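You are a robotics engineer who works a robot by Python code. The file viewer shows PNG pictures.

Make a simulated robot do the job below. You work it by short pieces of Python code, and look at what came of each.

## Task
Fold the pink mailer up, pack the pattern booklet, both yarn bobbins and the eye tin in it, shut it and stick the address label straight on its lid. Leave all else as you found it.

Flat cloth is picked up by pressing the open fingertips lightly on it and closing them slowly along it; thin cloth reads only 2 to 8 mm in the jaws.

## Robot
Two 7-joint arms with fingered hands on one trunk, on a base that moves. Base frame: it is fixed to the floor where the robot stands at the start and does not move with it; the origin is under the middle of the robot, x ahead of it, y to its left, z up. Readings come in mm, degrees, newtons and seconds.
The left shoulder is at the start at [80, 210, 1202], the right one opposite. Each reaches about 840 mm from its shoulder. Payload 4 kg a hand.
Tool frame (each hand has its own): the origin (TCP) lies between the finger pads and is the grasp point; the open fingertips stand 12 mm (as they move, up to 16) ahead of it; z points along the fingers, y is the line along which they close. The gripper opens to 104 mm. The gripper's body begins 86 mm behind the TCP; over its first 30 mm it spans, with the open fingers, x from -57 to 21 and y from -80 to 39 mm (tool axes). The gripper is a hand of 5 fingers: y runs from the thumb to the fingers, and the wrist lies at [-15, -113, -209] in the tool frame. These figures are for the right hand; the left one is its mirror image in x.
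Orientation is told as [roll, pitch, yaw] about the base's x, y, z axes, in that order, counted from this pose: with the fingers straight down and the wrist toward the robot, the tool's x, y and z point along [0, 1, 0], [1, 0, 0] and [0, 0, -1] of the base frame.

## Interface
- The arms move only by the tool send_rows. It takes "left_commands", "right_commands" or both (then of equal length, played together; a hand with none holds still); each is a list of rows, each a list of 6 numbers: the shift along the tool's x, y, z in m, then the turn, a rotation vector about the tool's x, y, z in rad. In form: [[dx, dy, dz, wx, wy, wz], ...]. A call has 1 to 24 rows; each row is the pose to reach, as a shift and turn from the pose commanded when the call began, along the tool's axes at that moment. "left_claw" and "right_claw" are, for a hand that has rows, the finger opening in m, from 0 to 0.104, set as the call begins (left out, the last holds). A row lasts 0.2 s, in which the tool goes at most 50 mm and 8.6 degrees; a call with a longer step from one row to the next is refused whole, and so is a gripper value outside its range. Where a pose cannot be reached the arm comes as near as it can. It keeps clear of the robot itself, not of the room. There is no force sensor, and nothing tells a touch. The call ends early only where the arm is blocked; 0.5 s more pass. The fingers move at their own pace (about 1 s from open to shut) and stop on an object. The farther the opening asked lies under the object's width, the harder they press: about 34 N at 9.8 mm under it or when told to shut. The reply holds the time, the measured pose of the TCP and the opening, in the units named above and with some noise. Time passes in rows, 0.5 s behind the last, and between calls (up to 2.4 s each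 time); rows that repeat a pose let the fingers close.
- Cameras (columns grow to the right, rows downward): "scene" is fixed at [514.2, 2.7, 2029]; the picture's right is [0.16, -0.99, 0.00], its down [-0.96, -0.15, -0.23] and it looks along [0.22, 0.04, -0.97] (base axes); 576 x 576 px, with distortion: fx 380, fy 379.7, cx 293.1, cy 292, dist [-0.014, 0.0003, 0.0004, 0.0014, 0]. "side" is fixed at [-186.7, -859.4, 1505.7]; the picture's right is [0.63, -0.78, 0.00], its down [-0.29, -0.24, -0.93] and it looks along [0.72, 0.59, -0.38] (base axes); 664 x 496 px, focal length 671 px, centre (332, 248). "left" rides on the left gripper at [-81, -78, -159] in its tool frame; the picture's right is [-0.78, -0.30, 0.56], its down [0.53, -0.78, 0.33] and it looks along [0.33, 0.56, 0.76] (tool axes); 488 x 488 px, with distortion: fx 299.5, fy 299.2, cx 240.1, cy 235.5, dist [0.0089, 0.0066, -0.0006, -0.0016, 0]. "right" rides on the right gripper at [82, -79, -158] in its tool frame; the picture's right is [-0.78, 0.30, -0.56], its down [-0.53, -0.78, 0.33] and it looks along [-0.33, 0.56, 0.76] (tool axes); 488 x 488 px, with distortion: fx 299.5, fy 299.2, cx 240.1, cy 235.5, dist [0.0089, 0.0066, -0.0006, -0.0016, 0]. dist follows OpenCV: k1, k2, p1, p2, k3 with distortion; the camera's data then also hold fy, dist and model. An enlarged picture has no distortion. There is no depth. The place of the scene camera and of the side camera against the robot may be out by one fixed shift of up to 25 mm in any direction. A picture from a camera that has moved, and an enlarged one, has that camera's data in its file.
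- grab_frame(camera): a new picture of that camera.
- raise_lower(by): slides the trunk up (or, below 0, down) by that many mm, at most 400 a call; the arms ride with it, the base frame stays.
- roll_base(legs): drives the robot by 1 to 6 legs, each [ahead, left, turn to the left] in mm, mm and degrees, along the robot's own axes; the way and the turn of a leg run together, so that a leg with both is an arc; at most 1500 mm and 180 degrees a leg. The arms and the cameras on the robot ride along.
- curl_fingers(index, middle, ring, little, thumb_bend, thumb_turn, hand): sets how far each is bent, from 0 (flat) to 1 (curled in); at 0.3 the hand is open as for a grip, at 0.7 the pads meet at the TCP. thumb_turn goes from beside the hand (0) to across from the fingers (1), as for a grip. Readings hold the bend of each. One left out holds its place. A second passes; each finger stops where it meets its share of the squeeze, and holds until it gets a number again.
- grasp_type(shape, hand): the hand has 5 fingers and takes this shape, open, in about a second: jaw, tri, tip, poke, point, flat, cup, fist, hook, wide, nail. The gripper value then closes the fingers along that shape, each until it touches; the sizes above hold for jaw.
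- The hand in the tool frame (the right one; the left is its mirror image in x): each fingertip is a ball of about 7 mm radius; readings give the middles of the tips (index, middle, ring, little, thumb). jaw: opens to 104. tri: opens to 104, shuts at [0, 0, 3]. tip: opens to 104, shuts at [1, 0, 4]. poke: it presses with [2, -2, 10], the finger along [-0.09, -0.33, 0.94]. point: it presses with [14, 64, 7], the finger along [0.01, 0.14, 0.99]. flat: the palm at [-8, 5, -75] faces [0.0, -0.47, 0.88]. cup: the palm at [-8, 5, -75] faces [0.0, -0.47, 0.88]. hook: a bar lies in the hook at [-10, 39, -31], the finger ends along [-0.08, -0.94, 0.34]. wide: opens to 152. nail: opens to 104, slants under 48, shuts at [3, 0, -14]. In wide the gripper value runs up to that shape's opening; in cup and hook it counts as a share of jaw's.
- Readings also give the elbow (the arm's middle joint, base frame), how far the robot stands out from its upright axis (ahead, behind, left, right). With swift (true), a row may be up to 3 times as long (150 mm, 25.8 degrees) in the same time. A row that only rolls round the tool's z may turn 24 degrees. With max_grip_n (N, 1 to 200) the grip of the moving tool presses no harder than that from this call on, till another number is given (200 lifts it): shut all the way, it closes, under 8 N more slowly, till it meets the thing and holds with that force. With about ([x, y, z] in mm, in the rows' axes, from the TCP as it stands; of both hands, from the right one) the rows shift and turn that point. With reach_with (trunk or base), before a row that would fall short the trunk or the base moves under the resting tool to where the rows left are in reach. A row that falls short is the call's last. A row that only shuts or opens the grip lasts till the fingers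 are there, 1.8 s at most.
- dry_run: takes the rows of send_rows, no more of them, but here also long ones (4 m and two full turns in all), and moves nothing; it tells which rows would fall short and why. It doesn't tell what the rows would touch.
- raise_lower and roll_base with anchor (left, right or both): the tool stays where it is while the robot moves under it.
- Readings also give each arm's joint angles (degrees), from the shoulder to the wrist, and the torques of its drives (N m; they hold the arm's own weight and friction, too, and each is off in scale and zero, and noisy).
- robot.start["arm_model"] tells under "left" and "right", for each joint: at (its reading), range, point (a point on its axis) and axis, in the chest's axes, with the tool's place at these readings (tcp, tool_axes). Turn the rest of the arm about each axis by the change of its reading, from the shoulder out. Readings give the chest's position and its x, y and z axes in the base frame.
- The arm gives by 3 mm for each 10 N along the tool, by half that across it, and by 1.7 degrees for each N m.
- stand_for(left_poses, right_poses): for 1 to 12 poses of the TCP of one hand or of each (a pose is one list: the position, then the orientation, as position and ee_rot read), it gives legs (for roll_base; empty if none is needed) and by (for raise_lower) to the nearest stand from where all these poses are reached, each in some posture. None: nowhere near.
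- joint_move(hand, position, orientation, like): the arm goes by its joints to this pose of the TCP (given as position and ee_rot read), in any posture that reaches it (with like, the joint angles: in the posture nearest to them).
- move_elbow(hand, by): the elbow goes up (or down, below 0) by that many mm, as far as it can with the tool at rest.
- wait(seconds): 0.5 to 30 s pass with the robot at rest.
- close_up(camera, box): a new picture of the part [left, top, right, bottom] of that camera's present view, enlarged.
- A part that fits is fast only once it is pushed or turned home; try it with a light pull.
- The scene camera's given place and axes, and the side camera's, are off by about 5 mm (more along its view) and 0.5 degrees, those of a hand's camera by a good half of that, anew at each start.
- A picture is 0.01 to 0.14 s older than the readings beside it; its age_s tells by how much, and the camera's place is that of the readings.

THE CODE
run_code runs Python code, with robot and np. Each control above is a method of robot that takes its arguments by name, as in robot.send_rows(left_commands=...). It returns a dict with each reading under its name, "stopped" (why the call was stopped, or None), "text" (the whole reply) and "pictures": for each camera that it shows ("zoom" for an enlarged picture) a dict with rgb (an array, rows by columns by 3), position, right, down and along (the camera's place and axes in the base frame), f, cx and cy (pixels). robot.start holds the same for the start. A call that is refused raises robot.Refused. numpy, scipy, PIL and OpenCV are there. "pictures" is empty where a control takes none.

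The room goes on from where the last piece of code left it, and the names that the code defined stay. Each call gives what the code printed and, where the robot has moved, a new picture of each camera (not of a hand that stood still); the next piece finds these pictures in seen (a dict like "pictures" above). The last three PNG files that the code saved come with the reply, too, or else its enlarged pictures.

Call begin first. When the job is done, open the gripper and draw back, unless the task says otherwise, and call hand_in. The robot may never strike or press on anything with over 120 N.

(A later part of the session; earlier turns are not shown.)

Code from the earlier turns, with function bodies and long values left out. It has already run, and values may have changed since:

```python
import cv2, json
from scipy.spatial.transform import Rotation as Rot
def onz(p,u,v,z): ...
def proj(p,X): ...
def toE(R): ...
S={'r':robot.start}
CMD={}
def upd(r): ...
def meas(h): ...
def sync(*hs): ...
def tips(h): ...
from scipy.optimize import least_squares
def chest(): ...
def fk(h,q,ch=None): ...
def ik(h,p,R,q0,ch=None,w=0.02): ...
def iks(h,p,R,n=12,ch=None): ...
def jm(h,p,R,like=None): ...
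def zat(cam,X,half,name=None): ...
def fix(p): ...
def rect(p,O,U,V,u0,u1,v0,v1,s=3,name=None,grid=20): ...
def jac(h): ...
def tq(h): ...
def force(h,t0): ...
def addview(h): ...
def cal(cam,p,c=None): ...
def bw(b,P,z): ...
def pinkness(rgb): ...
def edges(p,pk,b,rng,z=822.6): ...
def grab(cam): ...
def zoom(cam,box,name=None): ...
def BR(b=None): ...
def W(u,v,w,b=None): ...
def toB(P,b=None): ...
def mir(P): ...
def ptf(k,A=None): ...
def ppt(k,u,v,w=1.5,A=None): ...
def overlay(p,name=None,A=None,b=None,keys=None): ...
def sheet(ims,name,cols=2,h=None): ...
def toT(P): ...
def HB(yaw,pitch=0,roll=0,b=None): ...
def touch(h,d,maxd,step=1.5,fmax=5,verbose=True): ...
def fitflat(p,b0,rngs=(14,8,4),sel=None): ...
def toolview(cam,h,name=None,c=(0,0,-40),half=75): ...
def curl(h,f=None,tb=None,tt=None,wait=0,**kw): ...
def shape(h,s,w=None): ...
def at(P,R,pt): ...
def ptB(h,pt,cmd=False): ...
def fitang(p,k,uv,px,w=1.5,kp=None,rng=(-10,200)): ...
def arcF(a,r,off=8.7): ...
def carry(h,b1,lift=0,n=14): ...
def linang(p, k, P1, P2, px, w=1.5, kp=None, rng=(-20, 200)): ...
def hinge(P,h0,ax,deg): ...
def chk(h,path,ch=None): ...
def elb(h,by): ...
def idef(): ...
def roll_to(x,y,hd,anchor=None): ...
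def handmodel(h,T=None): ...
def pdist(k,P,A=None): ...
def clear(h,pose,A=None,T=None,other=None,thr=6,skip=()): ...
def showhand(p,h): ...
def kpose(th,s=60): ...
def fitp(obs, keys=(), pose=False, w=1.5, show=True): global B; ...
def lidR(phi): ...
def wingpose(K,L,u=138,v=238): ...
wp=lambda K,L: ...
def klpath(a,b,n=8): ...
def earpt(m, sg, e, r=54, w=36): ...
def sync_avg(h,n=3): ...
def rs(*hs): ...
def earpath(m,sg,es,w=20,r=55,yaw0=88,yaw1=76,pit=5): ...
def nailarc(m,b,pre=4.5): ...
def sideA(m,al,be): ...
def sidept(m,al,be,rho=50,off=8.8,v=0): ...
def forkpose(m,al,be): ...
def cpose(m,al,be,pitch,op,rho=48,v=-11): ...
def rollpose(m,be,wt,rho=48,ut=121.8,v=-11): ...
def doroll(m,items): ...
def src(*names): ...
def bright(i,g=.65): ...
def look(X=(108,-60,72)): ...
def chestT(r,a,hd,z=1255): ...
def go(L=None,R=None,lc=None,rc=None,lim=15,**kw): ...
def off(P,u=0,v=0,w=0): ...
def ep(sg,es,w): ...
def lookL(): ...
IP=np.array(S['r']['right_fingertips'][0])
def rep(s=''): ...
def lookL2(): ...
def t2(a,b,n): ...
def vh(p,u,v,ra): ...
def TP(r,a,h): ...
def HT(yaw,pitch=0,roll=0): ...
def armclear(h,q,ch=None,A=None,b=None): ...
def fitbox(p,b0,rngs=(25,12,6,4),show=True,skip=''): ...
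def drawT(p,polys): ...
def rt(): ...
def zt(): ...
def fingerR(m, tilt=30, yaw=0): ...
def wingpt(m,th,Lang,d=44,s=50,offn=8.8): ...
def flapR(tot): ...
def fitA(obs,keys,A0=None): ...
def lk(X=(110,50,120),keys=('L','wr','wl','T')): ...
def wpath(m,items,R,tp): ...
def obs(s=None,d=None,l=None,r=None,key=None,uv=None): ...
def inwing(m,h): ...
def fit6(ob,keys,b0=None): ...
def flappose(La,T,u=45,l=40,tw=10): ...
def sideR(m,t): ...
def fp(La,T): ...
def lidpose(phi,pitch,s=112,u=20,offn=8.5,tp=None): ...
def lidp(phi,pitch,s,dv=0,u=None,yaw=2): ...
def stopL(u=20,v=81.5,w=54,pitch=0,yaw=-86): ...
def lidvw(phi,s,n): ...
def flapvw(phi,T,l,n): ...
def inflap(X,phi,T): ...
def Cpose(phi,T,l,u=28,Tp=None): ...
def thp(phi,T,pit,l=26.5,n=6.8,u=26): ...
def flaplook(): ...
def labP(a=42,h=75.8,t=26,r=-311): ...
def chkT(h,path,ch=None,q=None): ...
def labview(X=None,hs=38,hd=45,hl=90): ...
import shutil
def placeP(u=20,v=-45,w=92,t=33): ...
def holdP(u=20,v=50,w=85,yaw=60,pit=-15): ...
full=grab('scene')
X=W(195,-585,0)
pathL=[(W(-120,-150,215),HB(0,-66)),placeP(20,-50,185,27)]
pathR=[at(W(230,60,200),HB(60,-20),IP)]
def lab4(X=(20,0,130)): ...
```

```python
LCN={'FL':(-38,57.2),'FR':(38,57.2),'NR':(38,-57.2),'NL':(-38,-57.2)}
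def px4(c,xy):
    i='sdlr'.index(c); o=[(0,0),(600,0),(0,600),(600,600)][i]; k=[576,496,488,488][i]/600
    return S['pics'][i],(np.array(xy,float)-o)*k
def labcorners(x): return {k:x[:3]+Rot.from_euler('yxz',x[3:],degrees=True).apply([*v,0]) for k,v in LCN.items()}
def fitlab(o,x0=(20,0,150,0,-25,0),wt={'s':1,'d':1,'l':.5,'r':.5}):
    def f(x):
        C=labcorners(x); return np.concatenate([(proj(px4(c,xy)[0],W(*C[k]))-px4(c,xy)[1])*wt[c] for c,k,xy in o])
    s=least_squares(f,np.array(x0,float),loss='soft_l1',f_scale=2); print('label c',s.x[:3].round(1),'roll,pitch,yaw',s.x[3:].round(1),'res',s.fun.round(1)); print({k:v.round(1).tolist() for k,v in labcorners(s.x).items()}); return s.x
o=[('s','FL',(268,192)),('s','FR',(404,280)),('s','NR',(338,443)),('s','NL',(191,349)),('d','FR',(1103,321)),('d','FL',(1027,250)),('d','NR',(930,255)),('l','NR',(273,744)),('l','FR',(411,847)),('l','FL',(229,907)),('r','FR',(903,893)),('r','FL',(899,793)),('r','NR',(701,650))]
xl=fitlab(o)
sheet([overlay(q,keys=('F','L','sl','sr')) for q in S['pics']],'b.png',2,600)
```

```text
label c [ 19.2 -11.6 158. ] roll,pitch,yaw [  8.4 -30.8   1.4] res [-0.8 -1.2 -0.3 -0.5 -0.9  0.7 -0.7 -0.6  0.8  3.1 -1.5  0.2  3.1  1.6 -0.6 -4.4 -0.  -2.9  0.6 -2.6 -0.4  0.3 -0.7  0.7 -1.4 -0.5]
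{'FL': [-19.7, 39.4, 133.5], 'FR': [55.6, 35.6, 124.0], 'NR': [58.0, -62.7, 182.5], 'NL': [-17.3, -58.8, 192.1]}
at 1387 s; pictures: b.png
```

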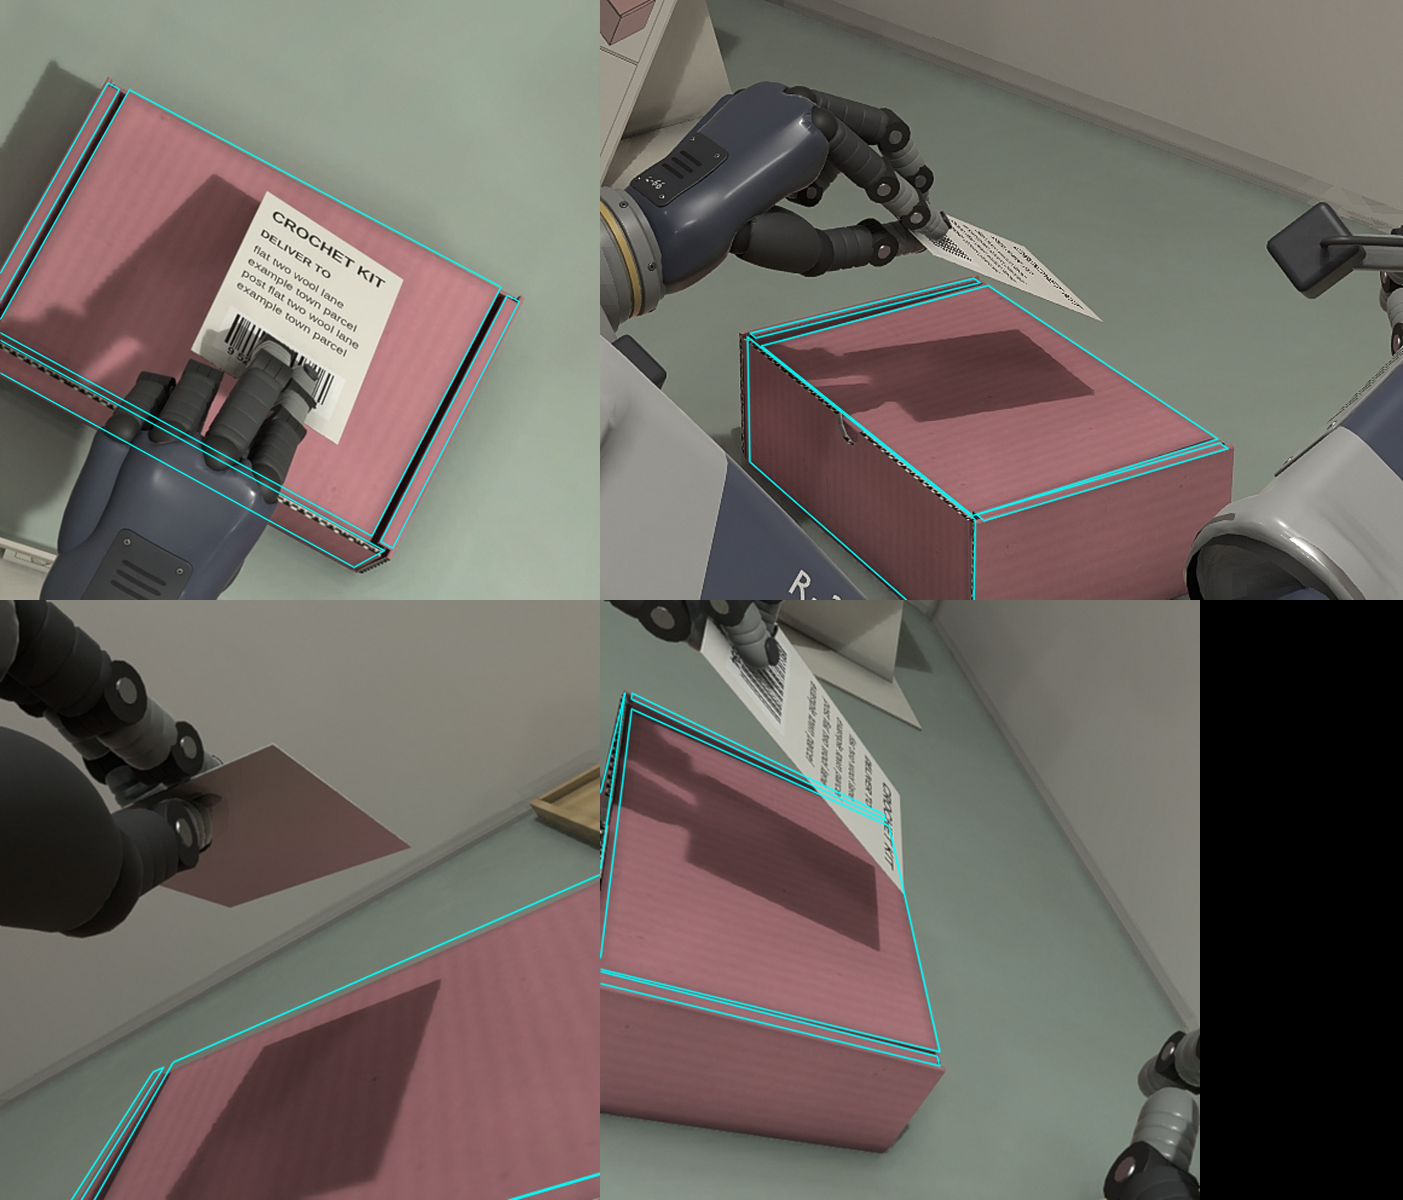

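```python
Hm=cv2.getPerspectiveTransform(np.float32([(128,337),(312,242),(386,366),(189,458)]),np.float32([(-115,73.4),(115,73.4),(115,-73.4),(-115,-73.4)]))
print(cv2.perspectiveTransform(np.float32([[(209,311),(272,279),(327,376),(262,407)]]),Hm).round(1))
def labT(x): return W(*x[:3]),BR()@Rot.from_euler('yxz',x[3:],degrees=True).as_matrix()
def target(pit,wf,u=19,vf=57.5): 
    a=np.radians(pit); return np.array([u,vf-57.2*np.cos(a),wf-57.2*np.sin(a),0,pit,0])
def handfor(x_now,x_t,P=None):
    P=CMD['left'] if P is None else P
    c0,R0=labT(x_now); c1,R1=labT(x_t); D=R1@R0.T; return (c1+D@(P[0]-c0),D@P[1])
Pt=handfor(xl,target(-17,88)); Pf=handfor(xl,target(-17,76))
print(toB(Pt[0]).round(1),toE(BR().T@Pt[1]).round(1),clear('left',Pf,thr=14)); chkT('left',[Pt,Pf,off(Pf,v=-60)])
print('armclear',toB(fk('left',ik('left',*Pf,np.array(S['r']['left_joint angles']))[0])[2][5]).round())
```

```text
[[[-18.8  57.9]
  [ 58.5  57.7]
  [ 58.1 -57.6]
  [-17.8 -57.9]]]
[ 18.4 -40.9 121.7] [-30.7 -74.7 120.9] table:wrist -2
left [  89.  -29.  -56.   81.  129.  -51. -146.] e 0.0 mg 18 elbow [ 432. -412.  160.] wr [ 358. -139.   58.]
left [  90.  -28.  -57.   79.  130.  -53. -148.] e 0.0 mg 17 elbow [ 429. -409.  158.] wr [ 358. -139.   46.]
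left [  78.  -35.  -38.   86.  126.  -60. -143.] e 0.0 mg 29 elbow [ 448. -447.  179.] wr [ 345. -198.   46.]
armclear [  16. -271.   46.]
at 1387 s; pictures: none, as the robot has not moved
```

```python
go(L=[off(Pt,w=35),Pt],step=12,ang=4); rs('left')
print(toB(S['r']['left_elbow']).round(),S['r']['left_fingertips'])
def lab4(X=(20,0,95),hs=36,hd=55,hl=110,hr=90,x=None):
    S['pics']=(zat('scene',W(*X),hs),zat('side',W(*X),hd),zat('left',W(*X),hl),zat('right',W(*X),hr)); ims=[]
    for q in S['pics']:
        im=q['rgb'].copy()
        if x is not None:
            P=np.array([W(*c) for c in labcorners(x).values()]); cv2.polylines(im,[(proj(q,P).T*16).astype(np.int32)],True,(0,255,255),1,cv2.LINE_AA,4)
        ims.append(im)
    sheet(ims,'b.png',2,600); sheet([q['rgb'] for q in S['pics']],'a.png',2,600)
lab4(x=target(-17,88))
```

```text
left pos [ 744.1 -143.8  940.8] rot [-30.9 -74.5  10.5] err [ 0.5  0.3 -0.6] aerr [-0.1  0.2  0. ] w 0.0 q [  89.  -30.  -55.   82.  129.  -51. -146.]
left pos [ 743.5 -144.3  940.8] rot [-31.1 -74.4  10.5] err [-0.1 -0.2 -0.6] aerr [-0.2  0.3 -0.1] w 0.0 q [  90.  -30.  -55.   82.  127.  -52. -145.]
[ 151. -521.  162.] [[-10.1, 1.0, 4.1], [7.8, 4.4, 1.9], [24.9, -4.6, -66.0], [37.0, -5.7, -70.5], [-0.9, -6.9, 2.0]]
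at 1389 s; pictures: scene, left, side, b.png, a.png
```

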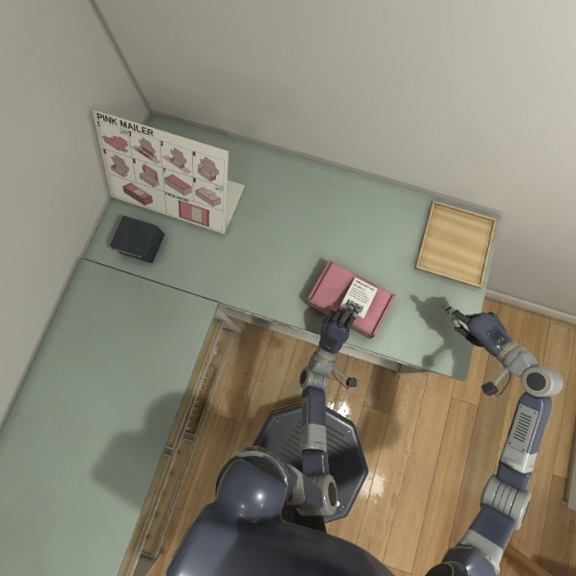

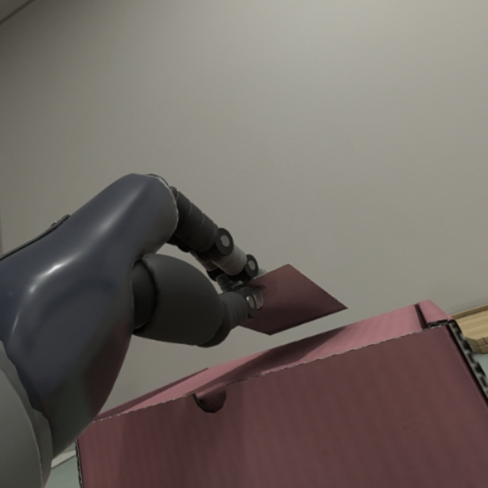

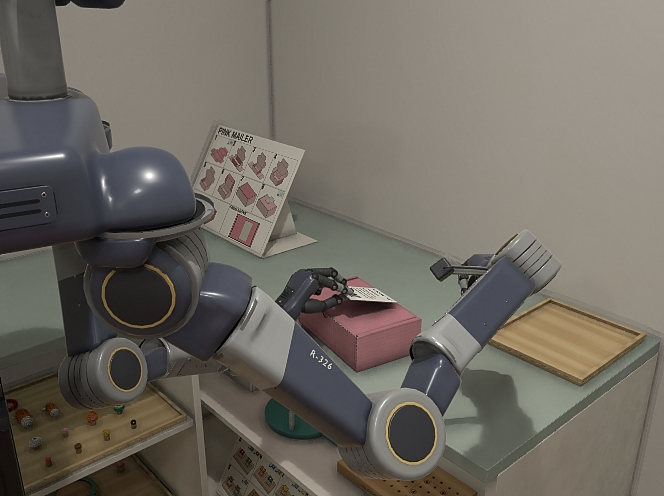

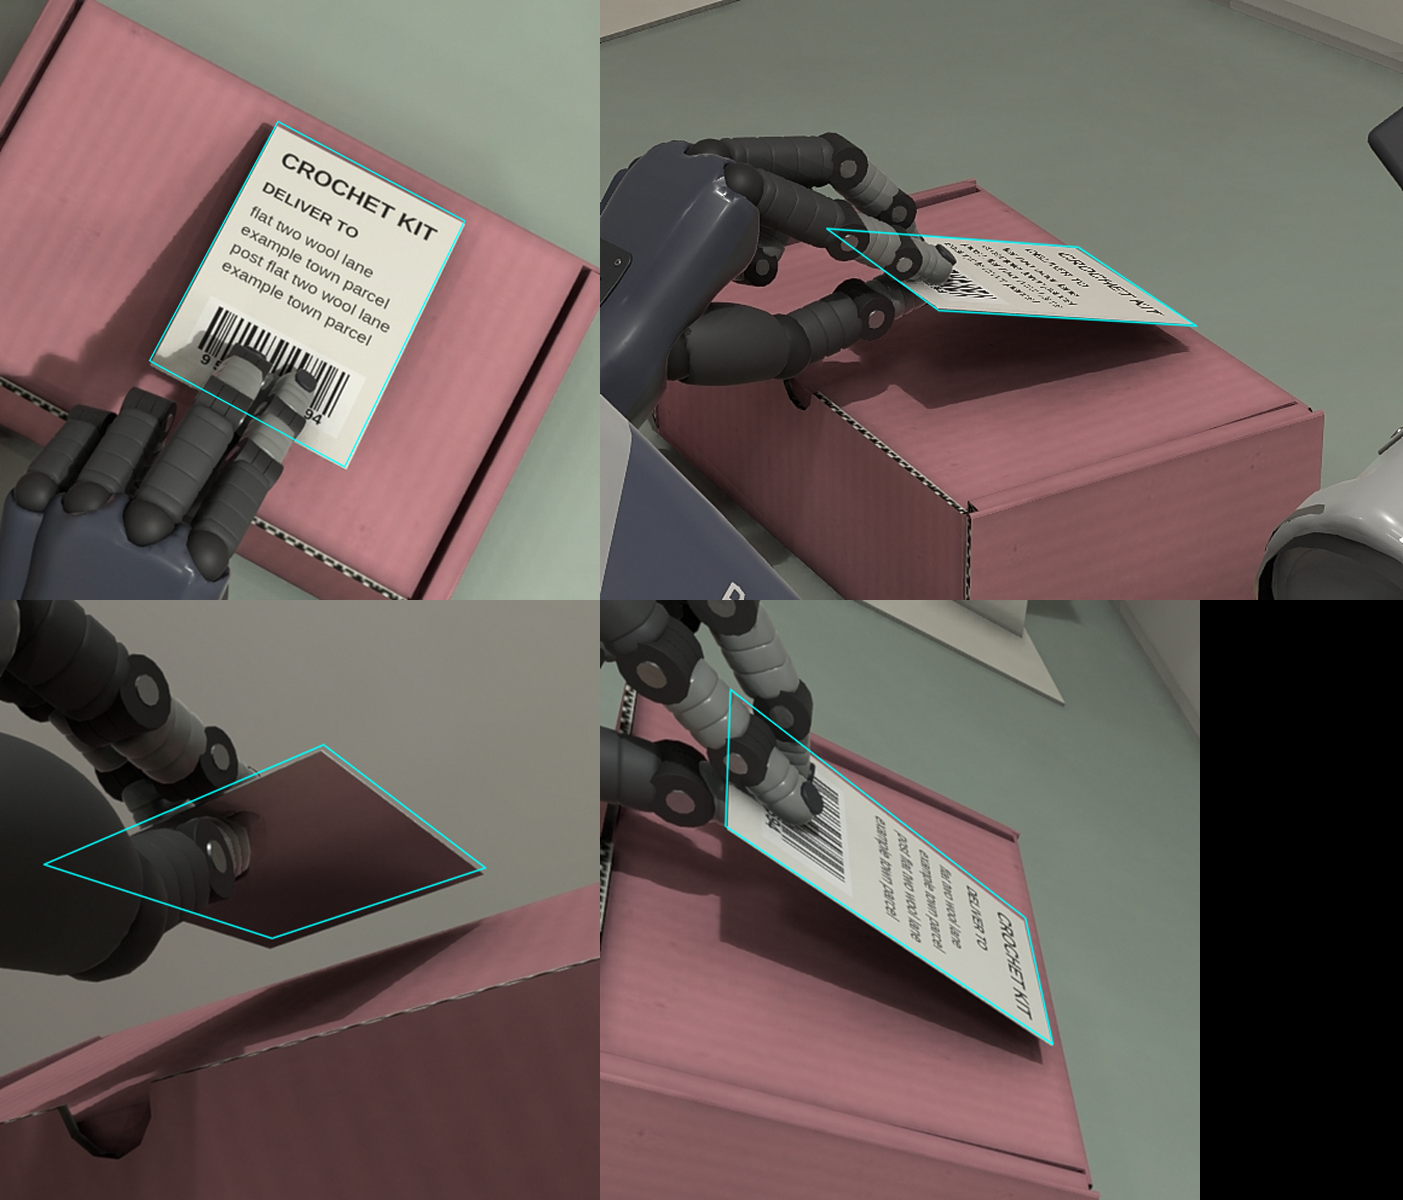

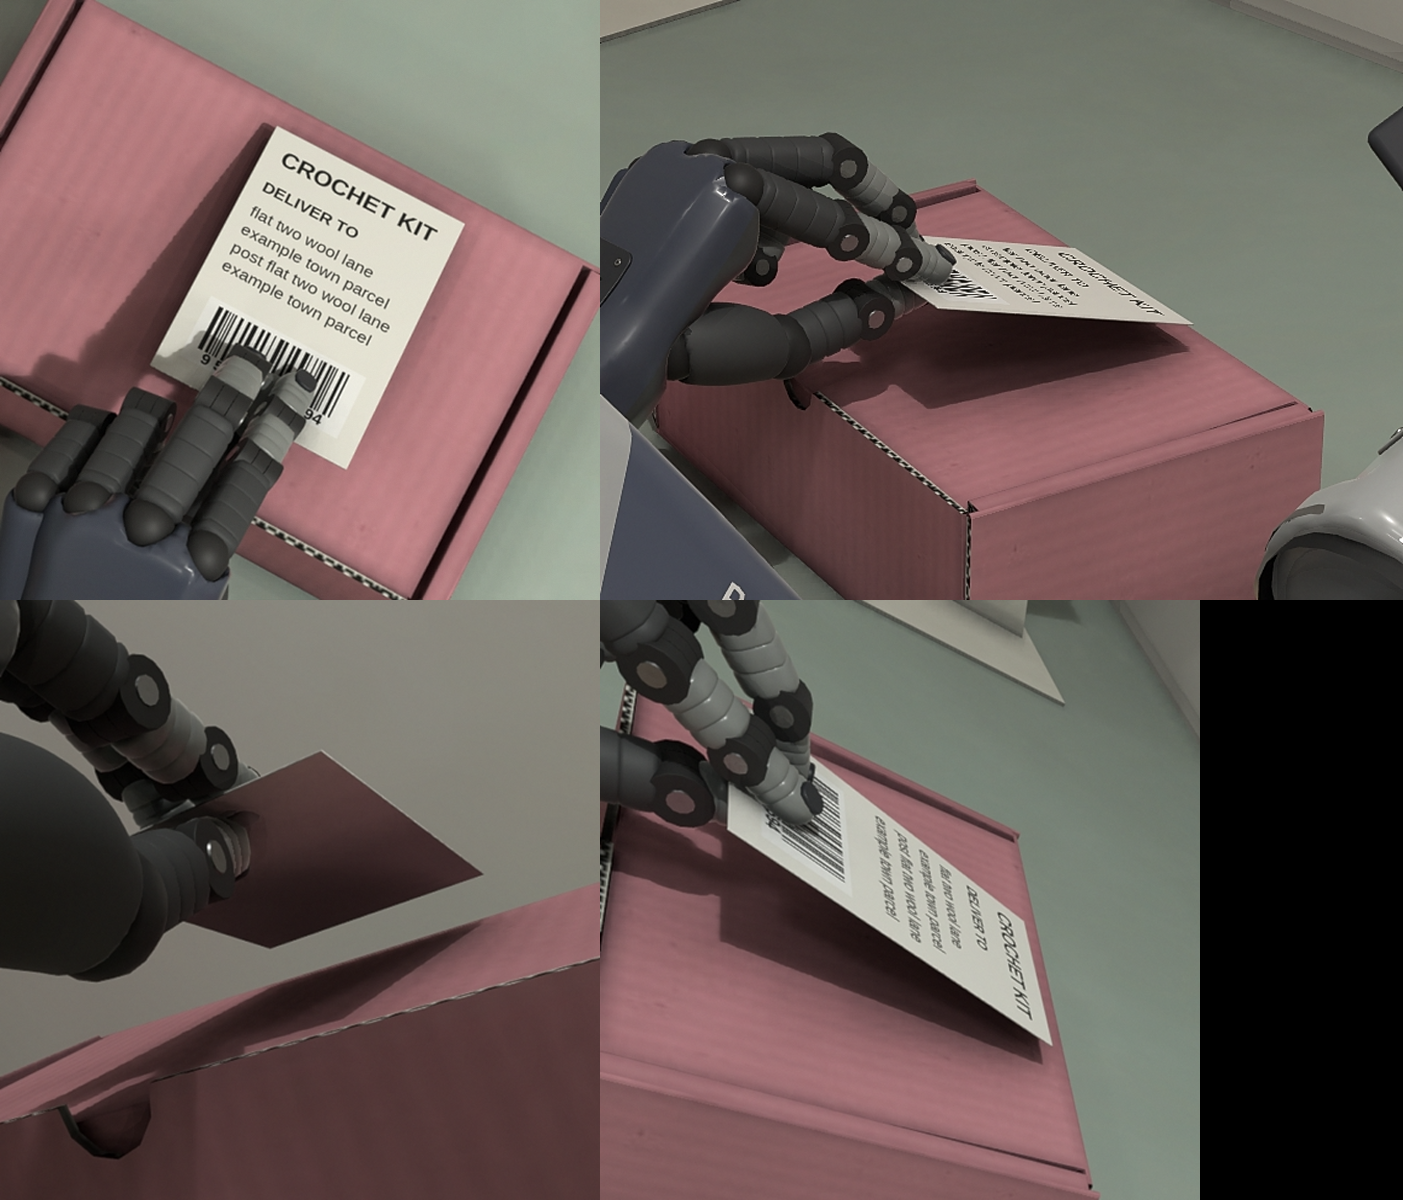

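```python
Ph=off(CMD['left'],u=1,v=1.2)
go(L=off(Ph,w=-8),step=2)
lab4(x=target(-17,80,u=20)); shutil.copy('b.png','c.png')
go(L=off(Ph,w=-13),step=1.5); print(S['r']['left_fingertips'])
lab4(x=target(-16.5,75.8,u=20))
import os; os.remove('a.png')
```

```text
left pos [ 744.5 -145.9  934.4] rot [-30.8 -74.7  10.3] err [ 0.2 -0.5  1. ] aerr [-0.   0.  -0.1] w 0.0 q [  91.  -30.  -56.   80.  128.  -53. -146.]
left pos [ 744.4 -144.5  929.3] rot [-30.9 -74.6  10.4] err [0.1 0.9 0.9] aerr [-0.1  0.1 -0.1] w 0.0 q [  92.  -30.  -56.   79.  128.  -54. -147.]
[[-10.1, 1.0, 4.1], [7.8, 4.4, 1.9], [24.9, -4.6, -66.0], [37.0, -5.7, -70.5], [-1.1, -6.7, 3.5]]
at 1392 s; pictures: scene, left, side, c.png, b.png
```

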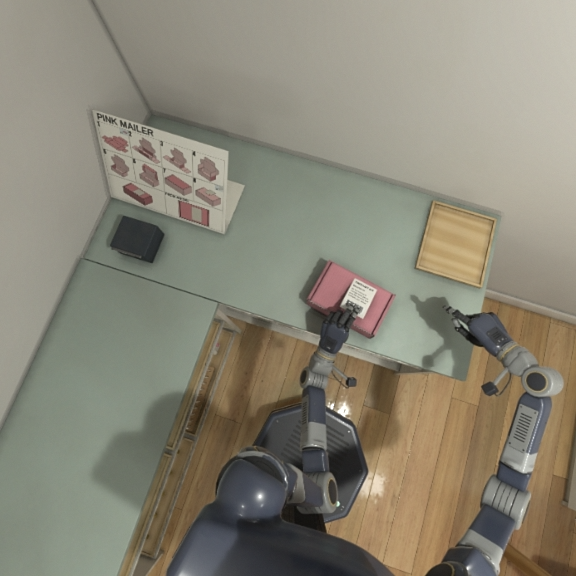

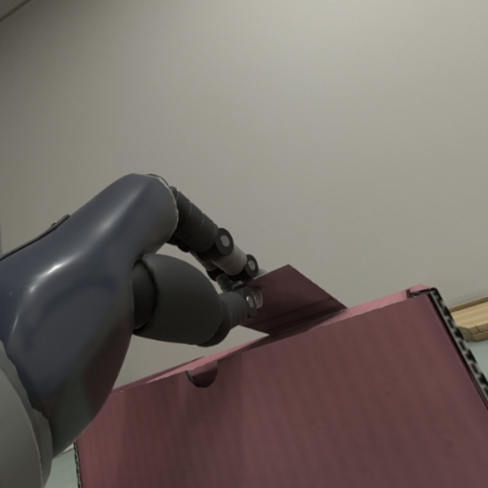

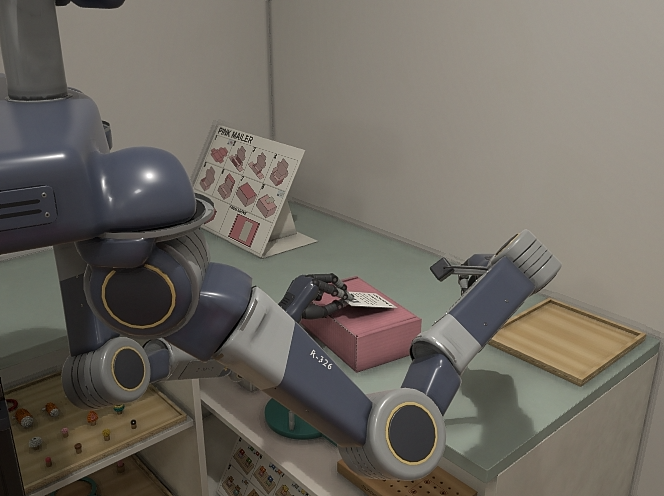

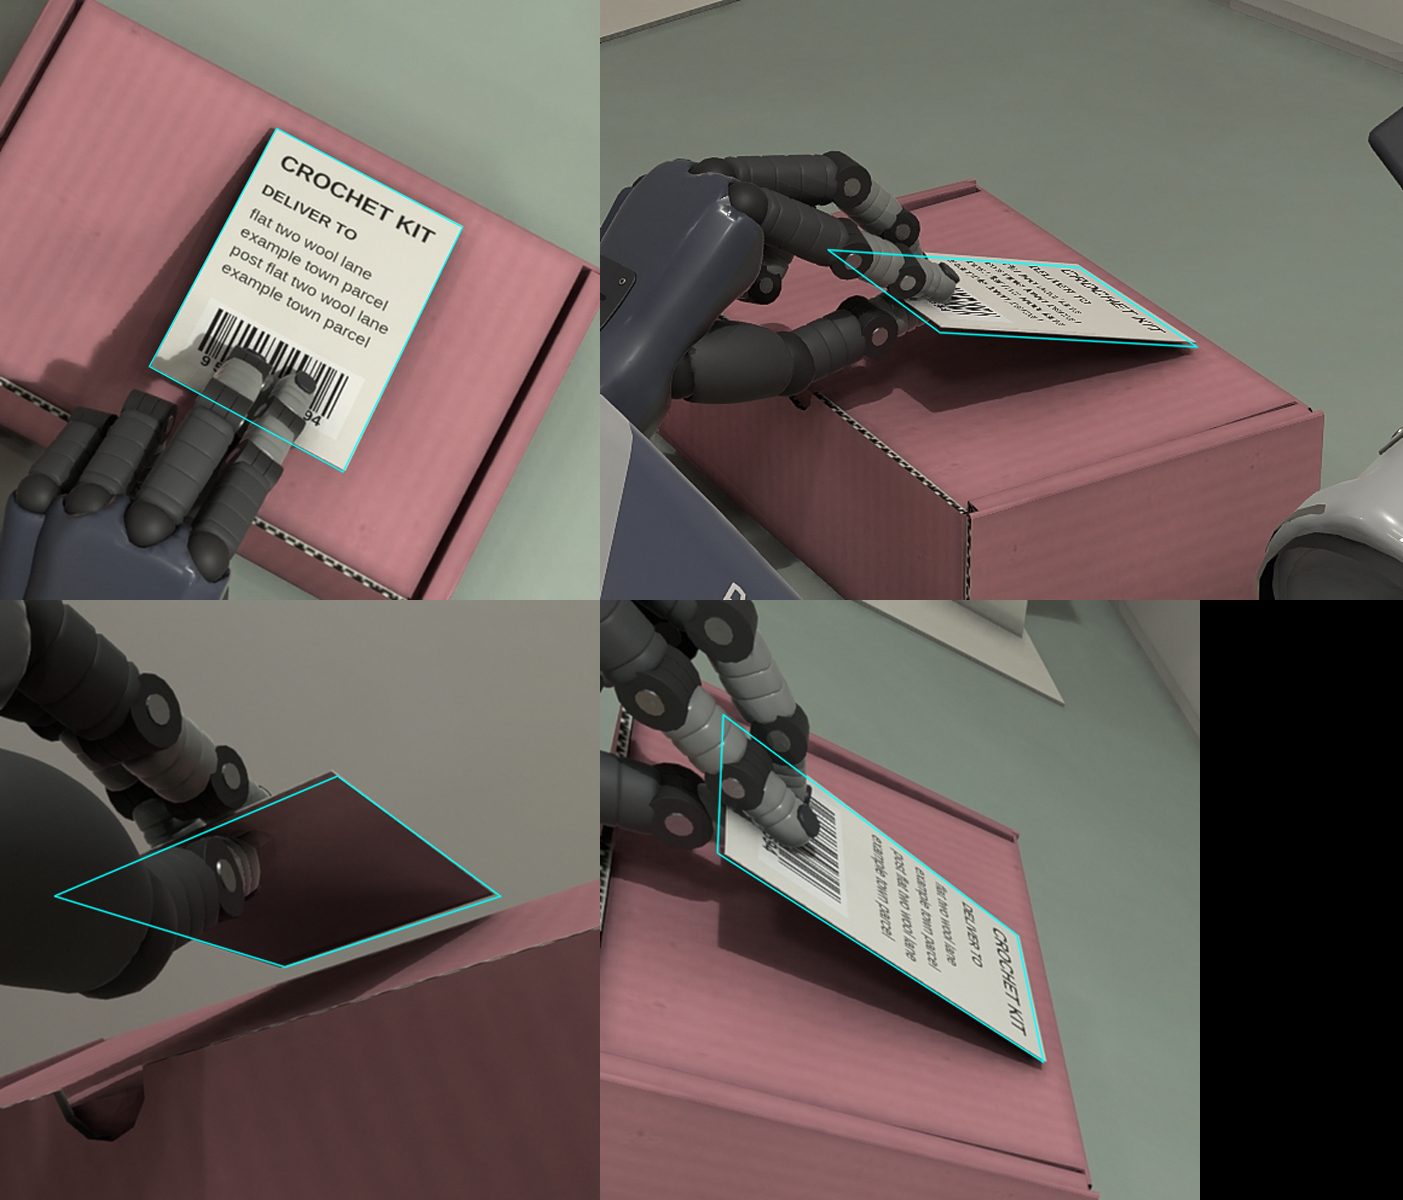

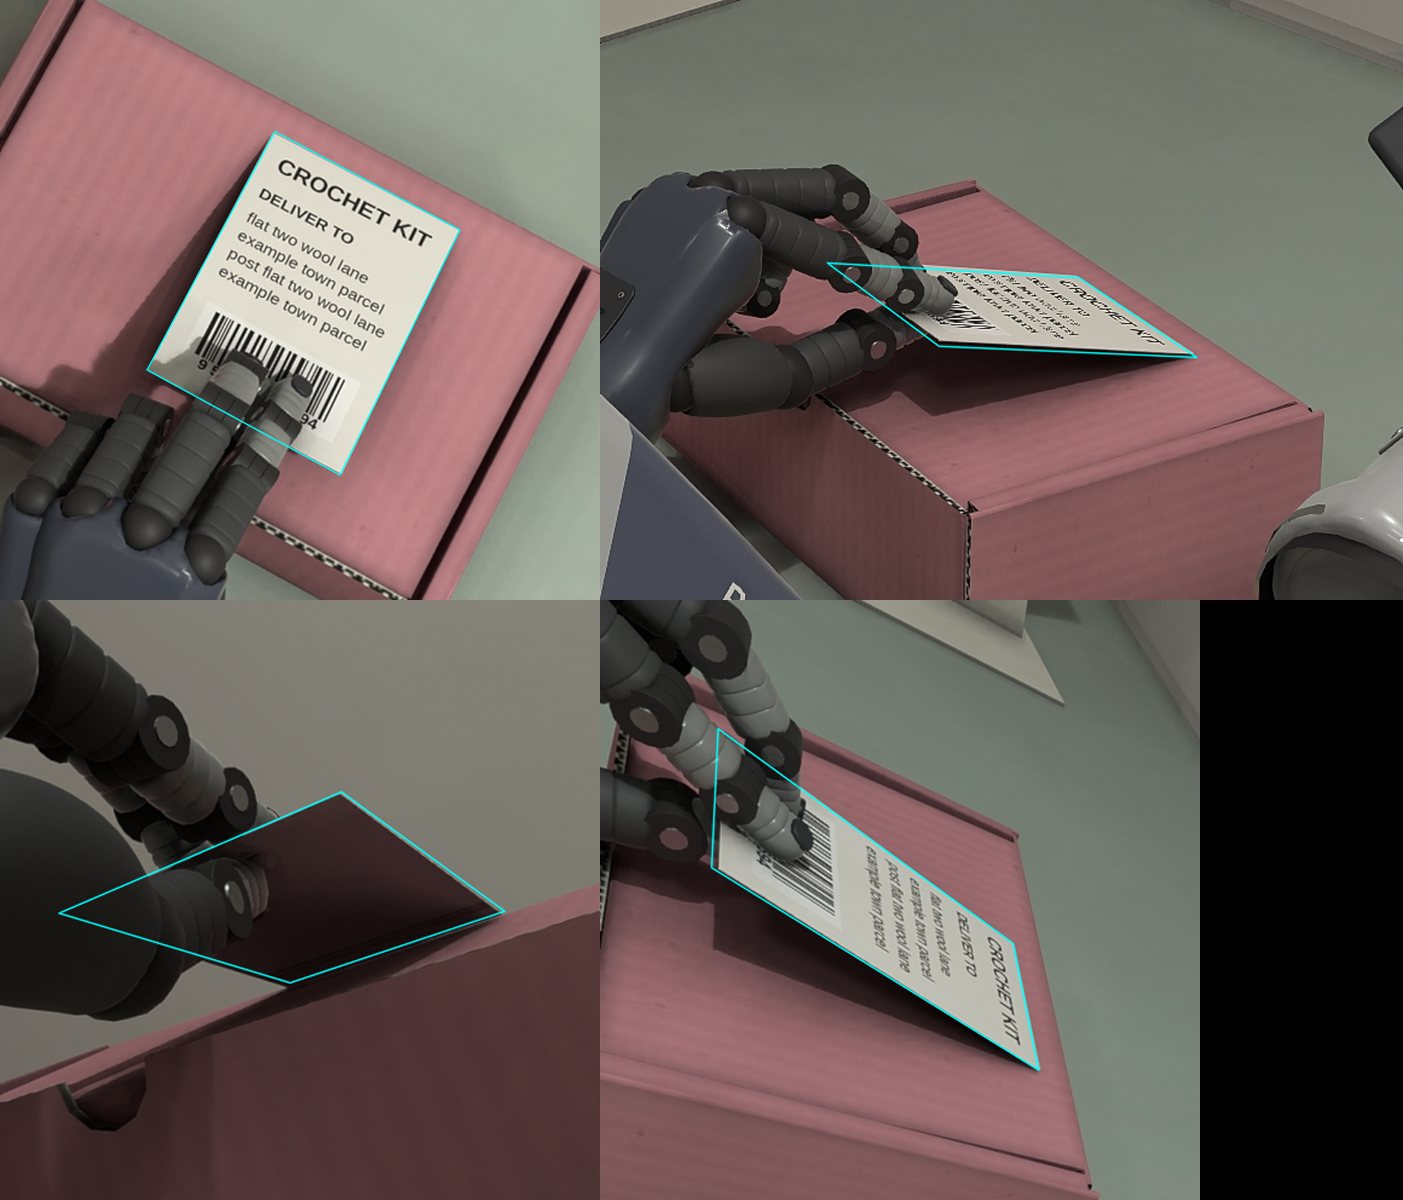

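```python
P0=CMD['left']; c0=toB(P0[0]+P0[1]@[0,0,3]); print(c0)
path=[]
for f in (.33,.66,1):
    Q=hinge(P0,c0,(1,0,0),-8*f); path.append(off(Q,v=-2.3*f,w=-10*f))
print(toE(BR().T@P0[1]),toE(BR().T@path[-1][1]),[clear('left',Q,thr=12) for Q in path])
go(L=path,step=1.5,ang=1.5)
pr=[holdP(120,55,150,60,-18),holdP(20,50,105,60,-15)]
print([clear('right',Q,other=CMD['left'],thr=12) for Q in pr]); chkT('right',pr)
go(R=pr,step=20); rs('right')
print(toB(tips('right'))[0].round(1),toB(tips('left')).round(1))
lab4(x=target(-11,75.8,u=20)); os.remove('a.png')
```

```text
[ 19.4 -36.8 108. ]
[-30.7 -74.7 120.9] [-19.9 -67.5 110.7] ['table:wrist 4', 'F:thumb 11', 'F:thumb 9, L:thumb 10']
left pos [ 741.2 -144.9  919.8] rot [-20.4 -67.7   0.6] err [-1.1 -0.2  1. ] aerr [-0.2 -0.2  0.1] w 0.0 q [  86.  -31.  -53.   85.  122.  -44. -142.]
['', '']
right [ 15.  53. -50.  63.  70. -54. -39.] e 0.0 mg 61 elbow [ 815. -252.  225.] wr [719.  24. 296.]
right [ -4.  53. -42.  50.  59. -48. -34.] e 0.0 mg 48 elbow [ 741. -224.  224.] wr [614.  46. 263.]
right pos [ 792.3 -225.4  909.5] rot [ -0.1 -14.8  39.2] err [ 0.9  1.3 -0.2] aerr [-0.2  0.1 -0.2] w 95.8 q [ -1.  56. -53.  51.  65. -44. -31.]
right pos [ 791.1 -226.1  909.7] rot [  0.  -14.9  39.2] err [-0.3  0.6  0. ] aerr [-0.1  0.1 -0.2] w 95.8 q [ -1.  55. -51.  51.  64. -45. -31.]
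[ 19.9  50.4 105.5] [[  28.7  -39.   101.2]
 [   9.1  -40.8  103. ]
 [  -6.  -107.9  116.3]
 [ -17.8 -113.   115.3]
 [  20.8  -42.7   93.1]]
at 1398 s; pictures: scene, right, left, side, b.png
```

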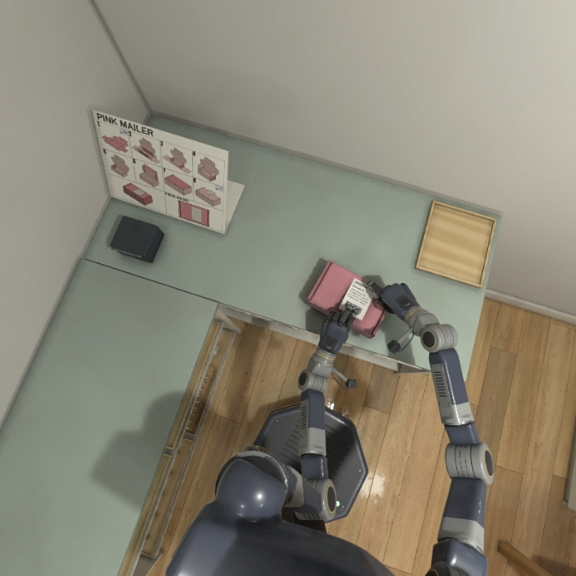

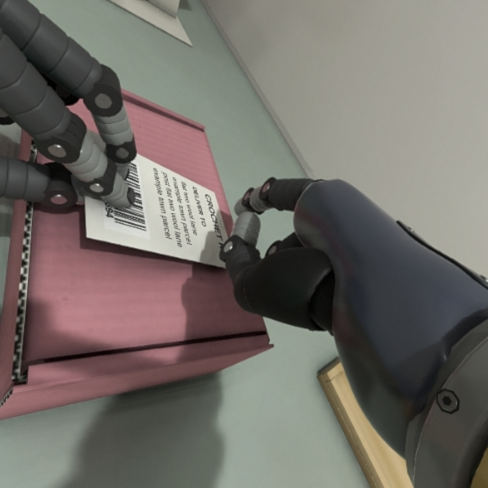

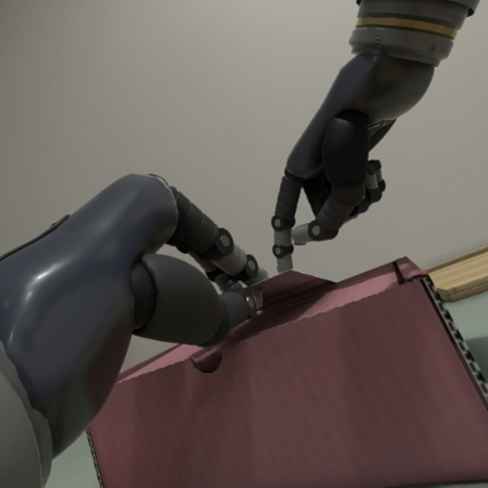

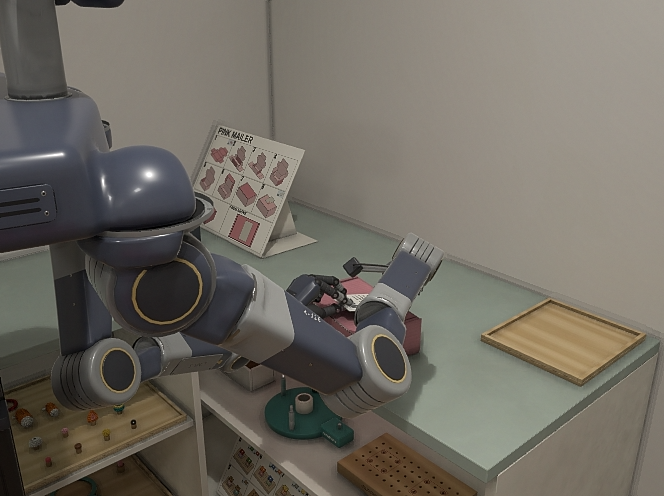

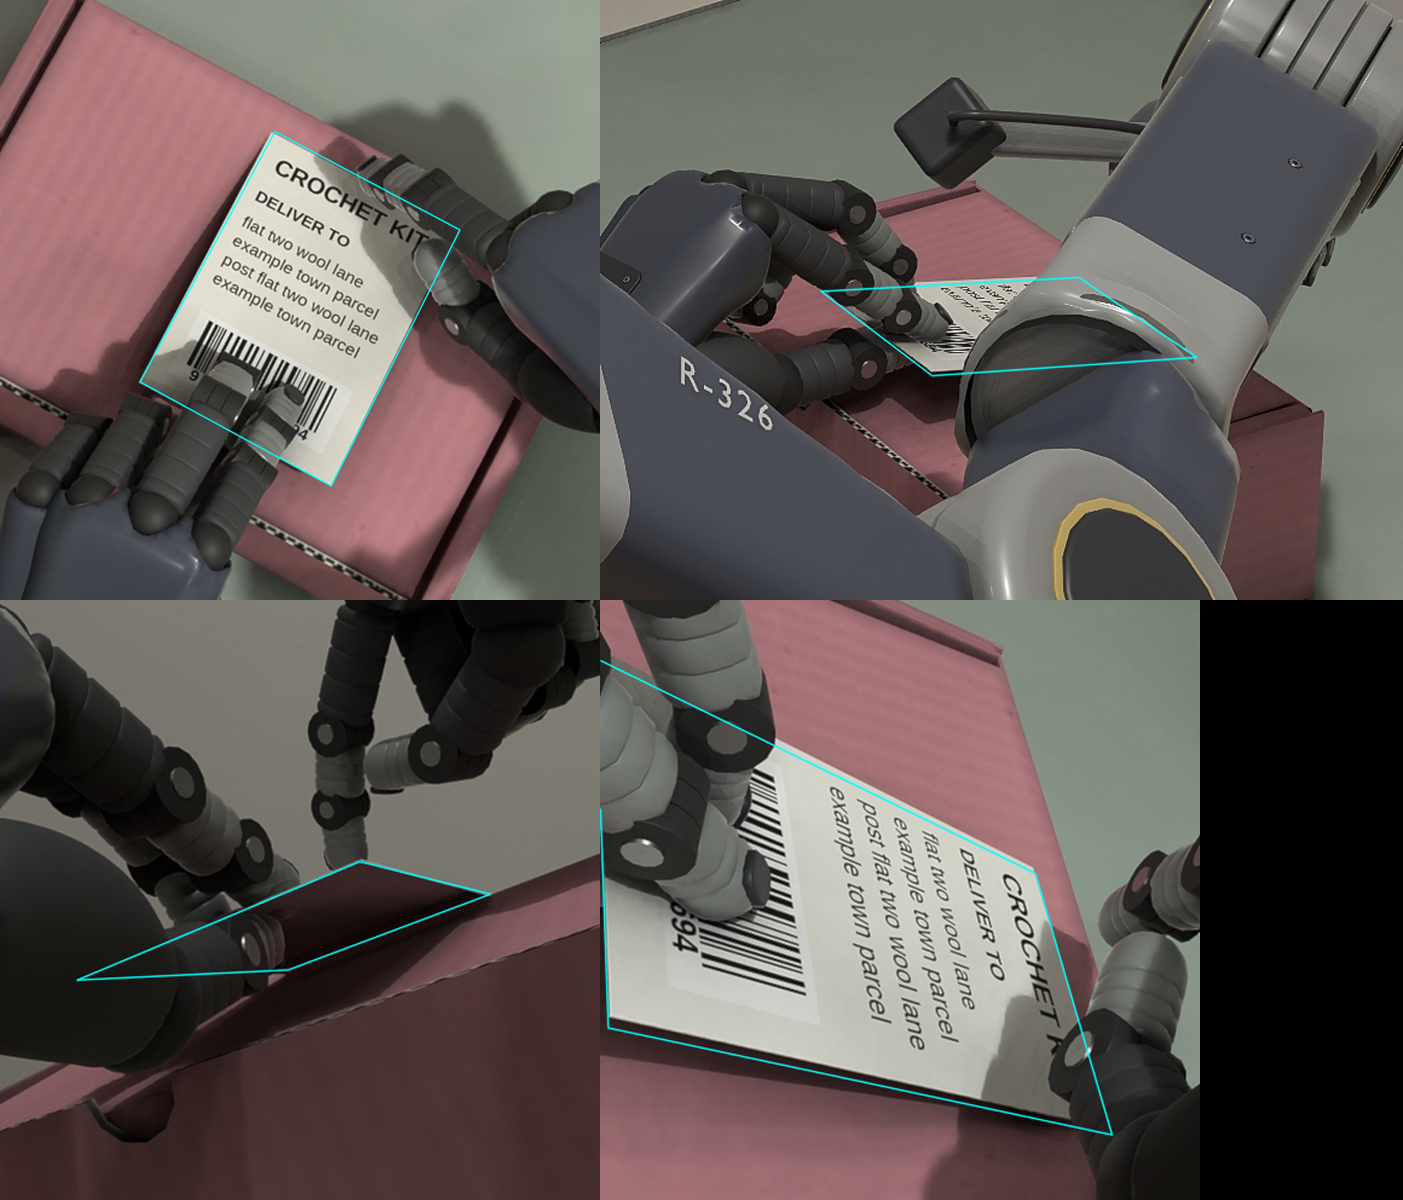

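```python
go(R=holdP(20,47.5,89,60,-15),step=4,quiet=True); t0=tq('right')
for w in (86.5,85,83.5,82):
    go(R=holdP(20,47.5,w,60,-15),step=1.5,quiet=True); f=force('right',t0); print(w,f,toB(tips('right'))[0].round(1),(toB(meas('right')[0])-toB(CMD['right'][0])).round(1))
    if f[2]>3.5: break
lab4(x=target(-11,75.8,u=20)); os.remove('a.png')
```

```text
86.5 [-2.  -0.7  1.7] [21.  49.8 87.2] [0.6 1.4 0.3]
85 [-0.5 -0.5  0.6] [19.7 46.9 84.9] [-0.7 -1.5 -0.5]
83.5 [0.1 0.1 0.7] [20.6 48.9 85.6] [0.2 0.5 1.6]
82 [-0.7 -0.5  2. ] [19.3 49.3 83.5] [-0.   0.4  0.5]
at 1402 s; pictures: scene, right, side, b.png
```

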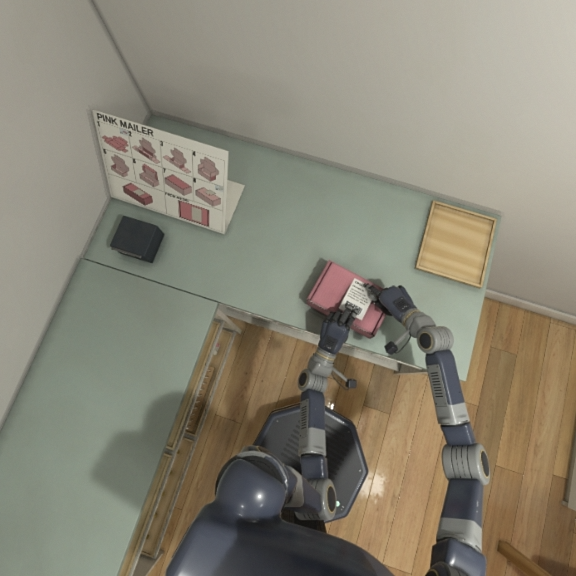

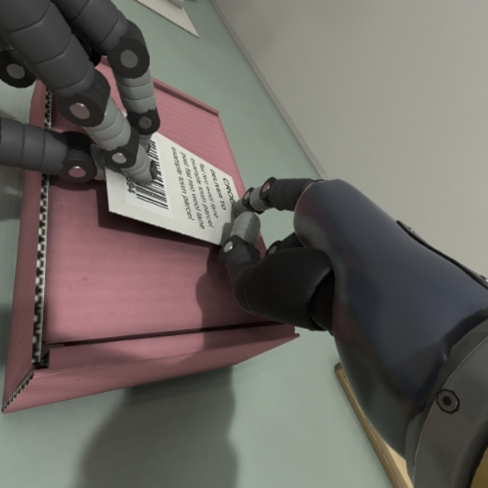

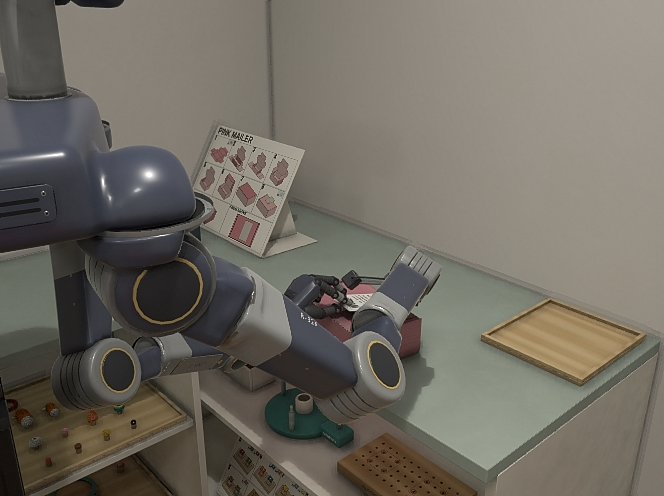

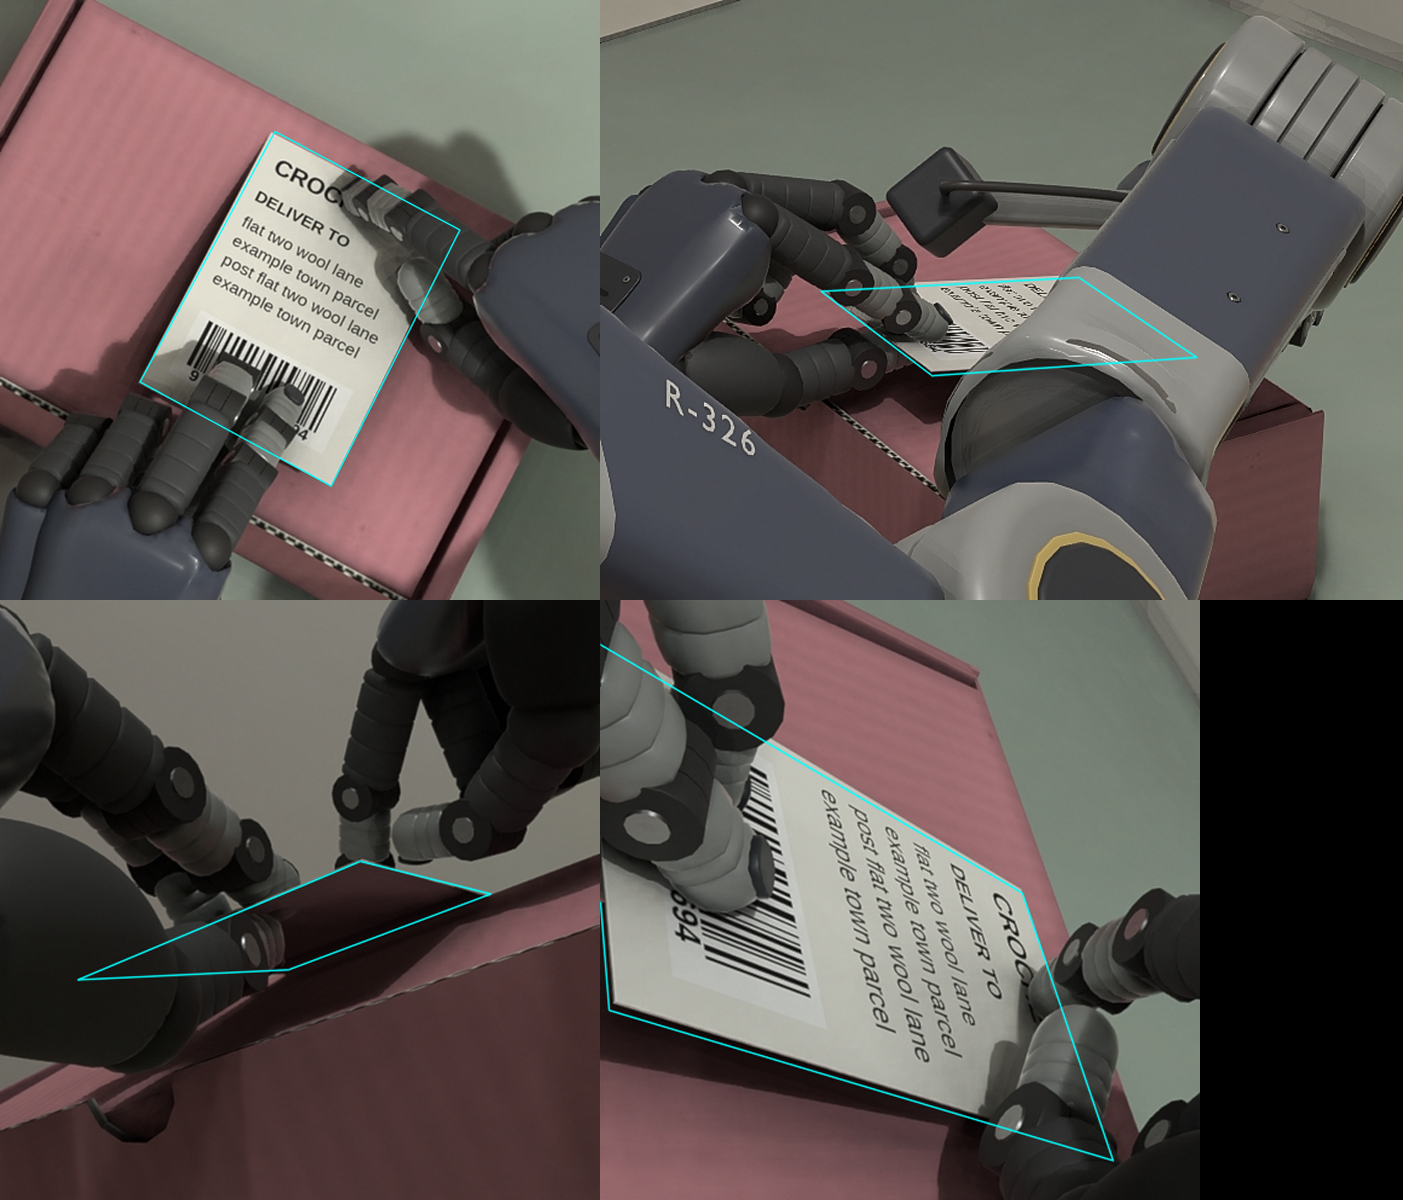

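```python
go(R=holdP(20,47.5,80.3,60,-15),step=1,quiet=True); print(force('right',t0))
go(L=off(CMD['left'],w=2),lc=13,step=1,hold=3,max_grip_n=10)
print(S['r']['left_fingertips'],toB(tips('left'))[[0,1,4]].round(1))
lab4(x=target(-9,75.8,u=20)); shutil.copy('b.png','c.png')
P0=CMD['left']
go(L=[off(P0,v=-10,w=0),off(P0,v=-18,w=-1),off(P0,v=-30,w=0),off(P0,v=-45,w=4)],step=2.5)
print(force('right',t0))
lab4(x=target(0,75.8,u=20)); os.remove('a.png')
```

```text
[ 1.  -0.   1.8]
left pos [ 742.5 -143.5  922.4] rot [-20.4 -67.7   0.5] err [0.2 1.2 1.6] aerr [-0.2 -0.2  0. ] w 16.1 q [  86.  -31.  -53.   86.  122.  -44. -141.]
[[-9.7, 14.1, 4.0], [8.7, 15.0, 4.0], [24.7, -8.0, -56.5], [37.3, -7.9, -62.1], [0.2, -16.8, 3.5]] [[ 26.  -33.  115.6]
 [  7.6 -33.4 114. ]
 [ 20.4 -44.8  85.9]]
left pos [ 701.2 -130.4  924. ] rot [-20.1 -67.5   0.3] err [ 1.  -1.6 -0.8] aerr [-0.1  0.   0.1] w 14.5 q [  76.  -36.  -40.   92.  121.  -48. -139.]
[-2.2 -0.2  1.9]
at 1410 s; pictures: scene, left, side, c.png, b.png
```

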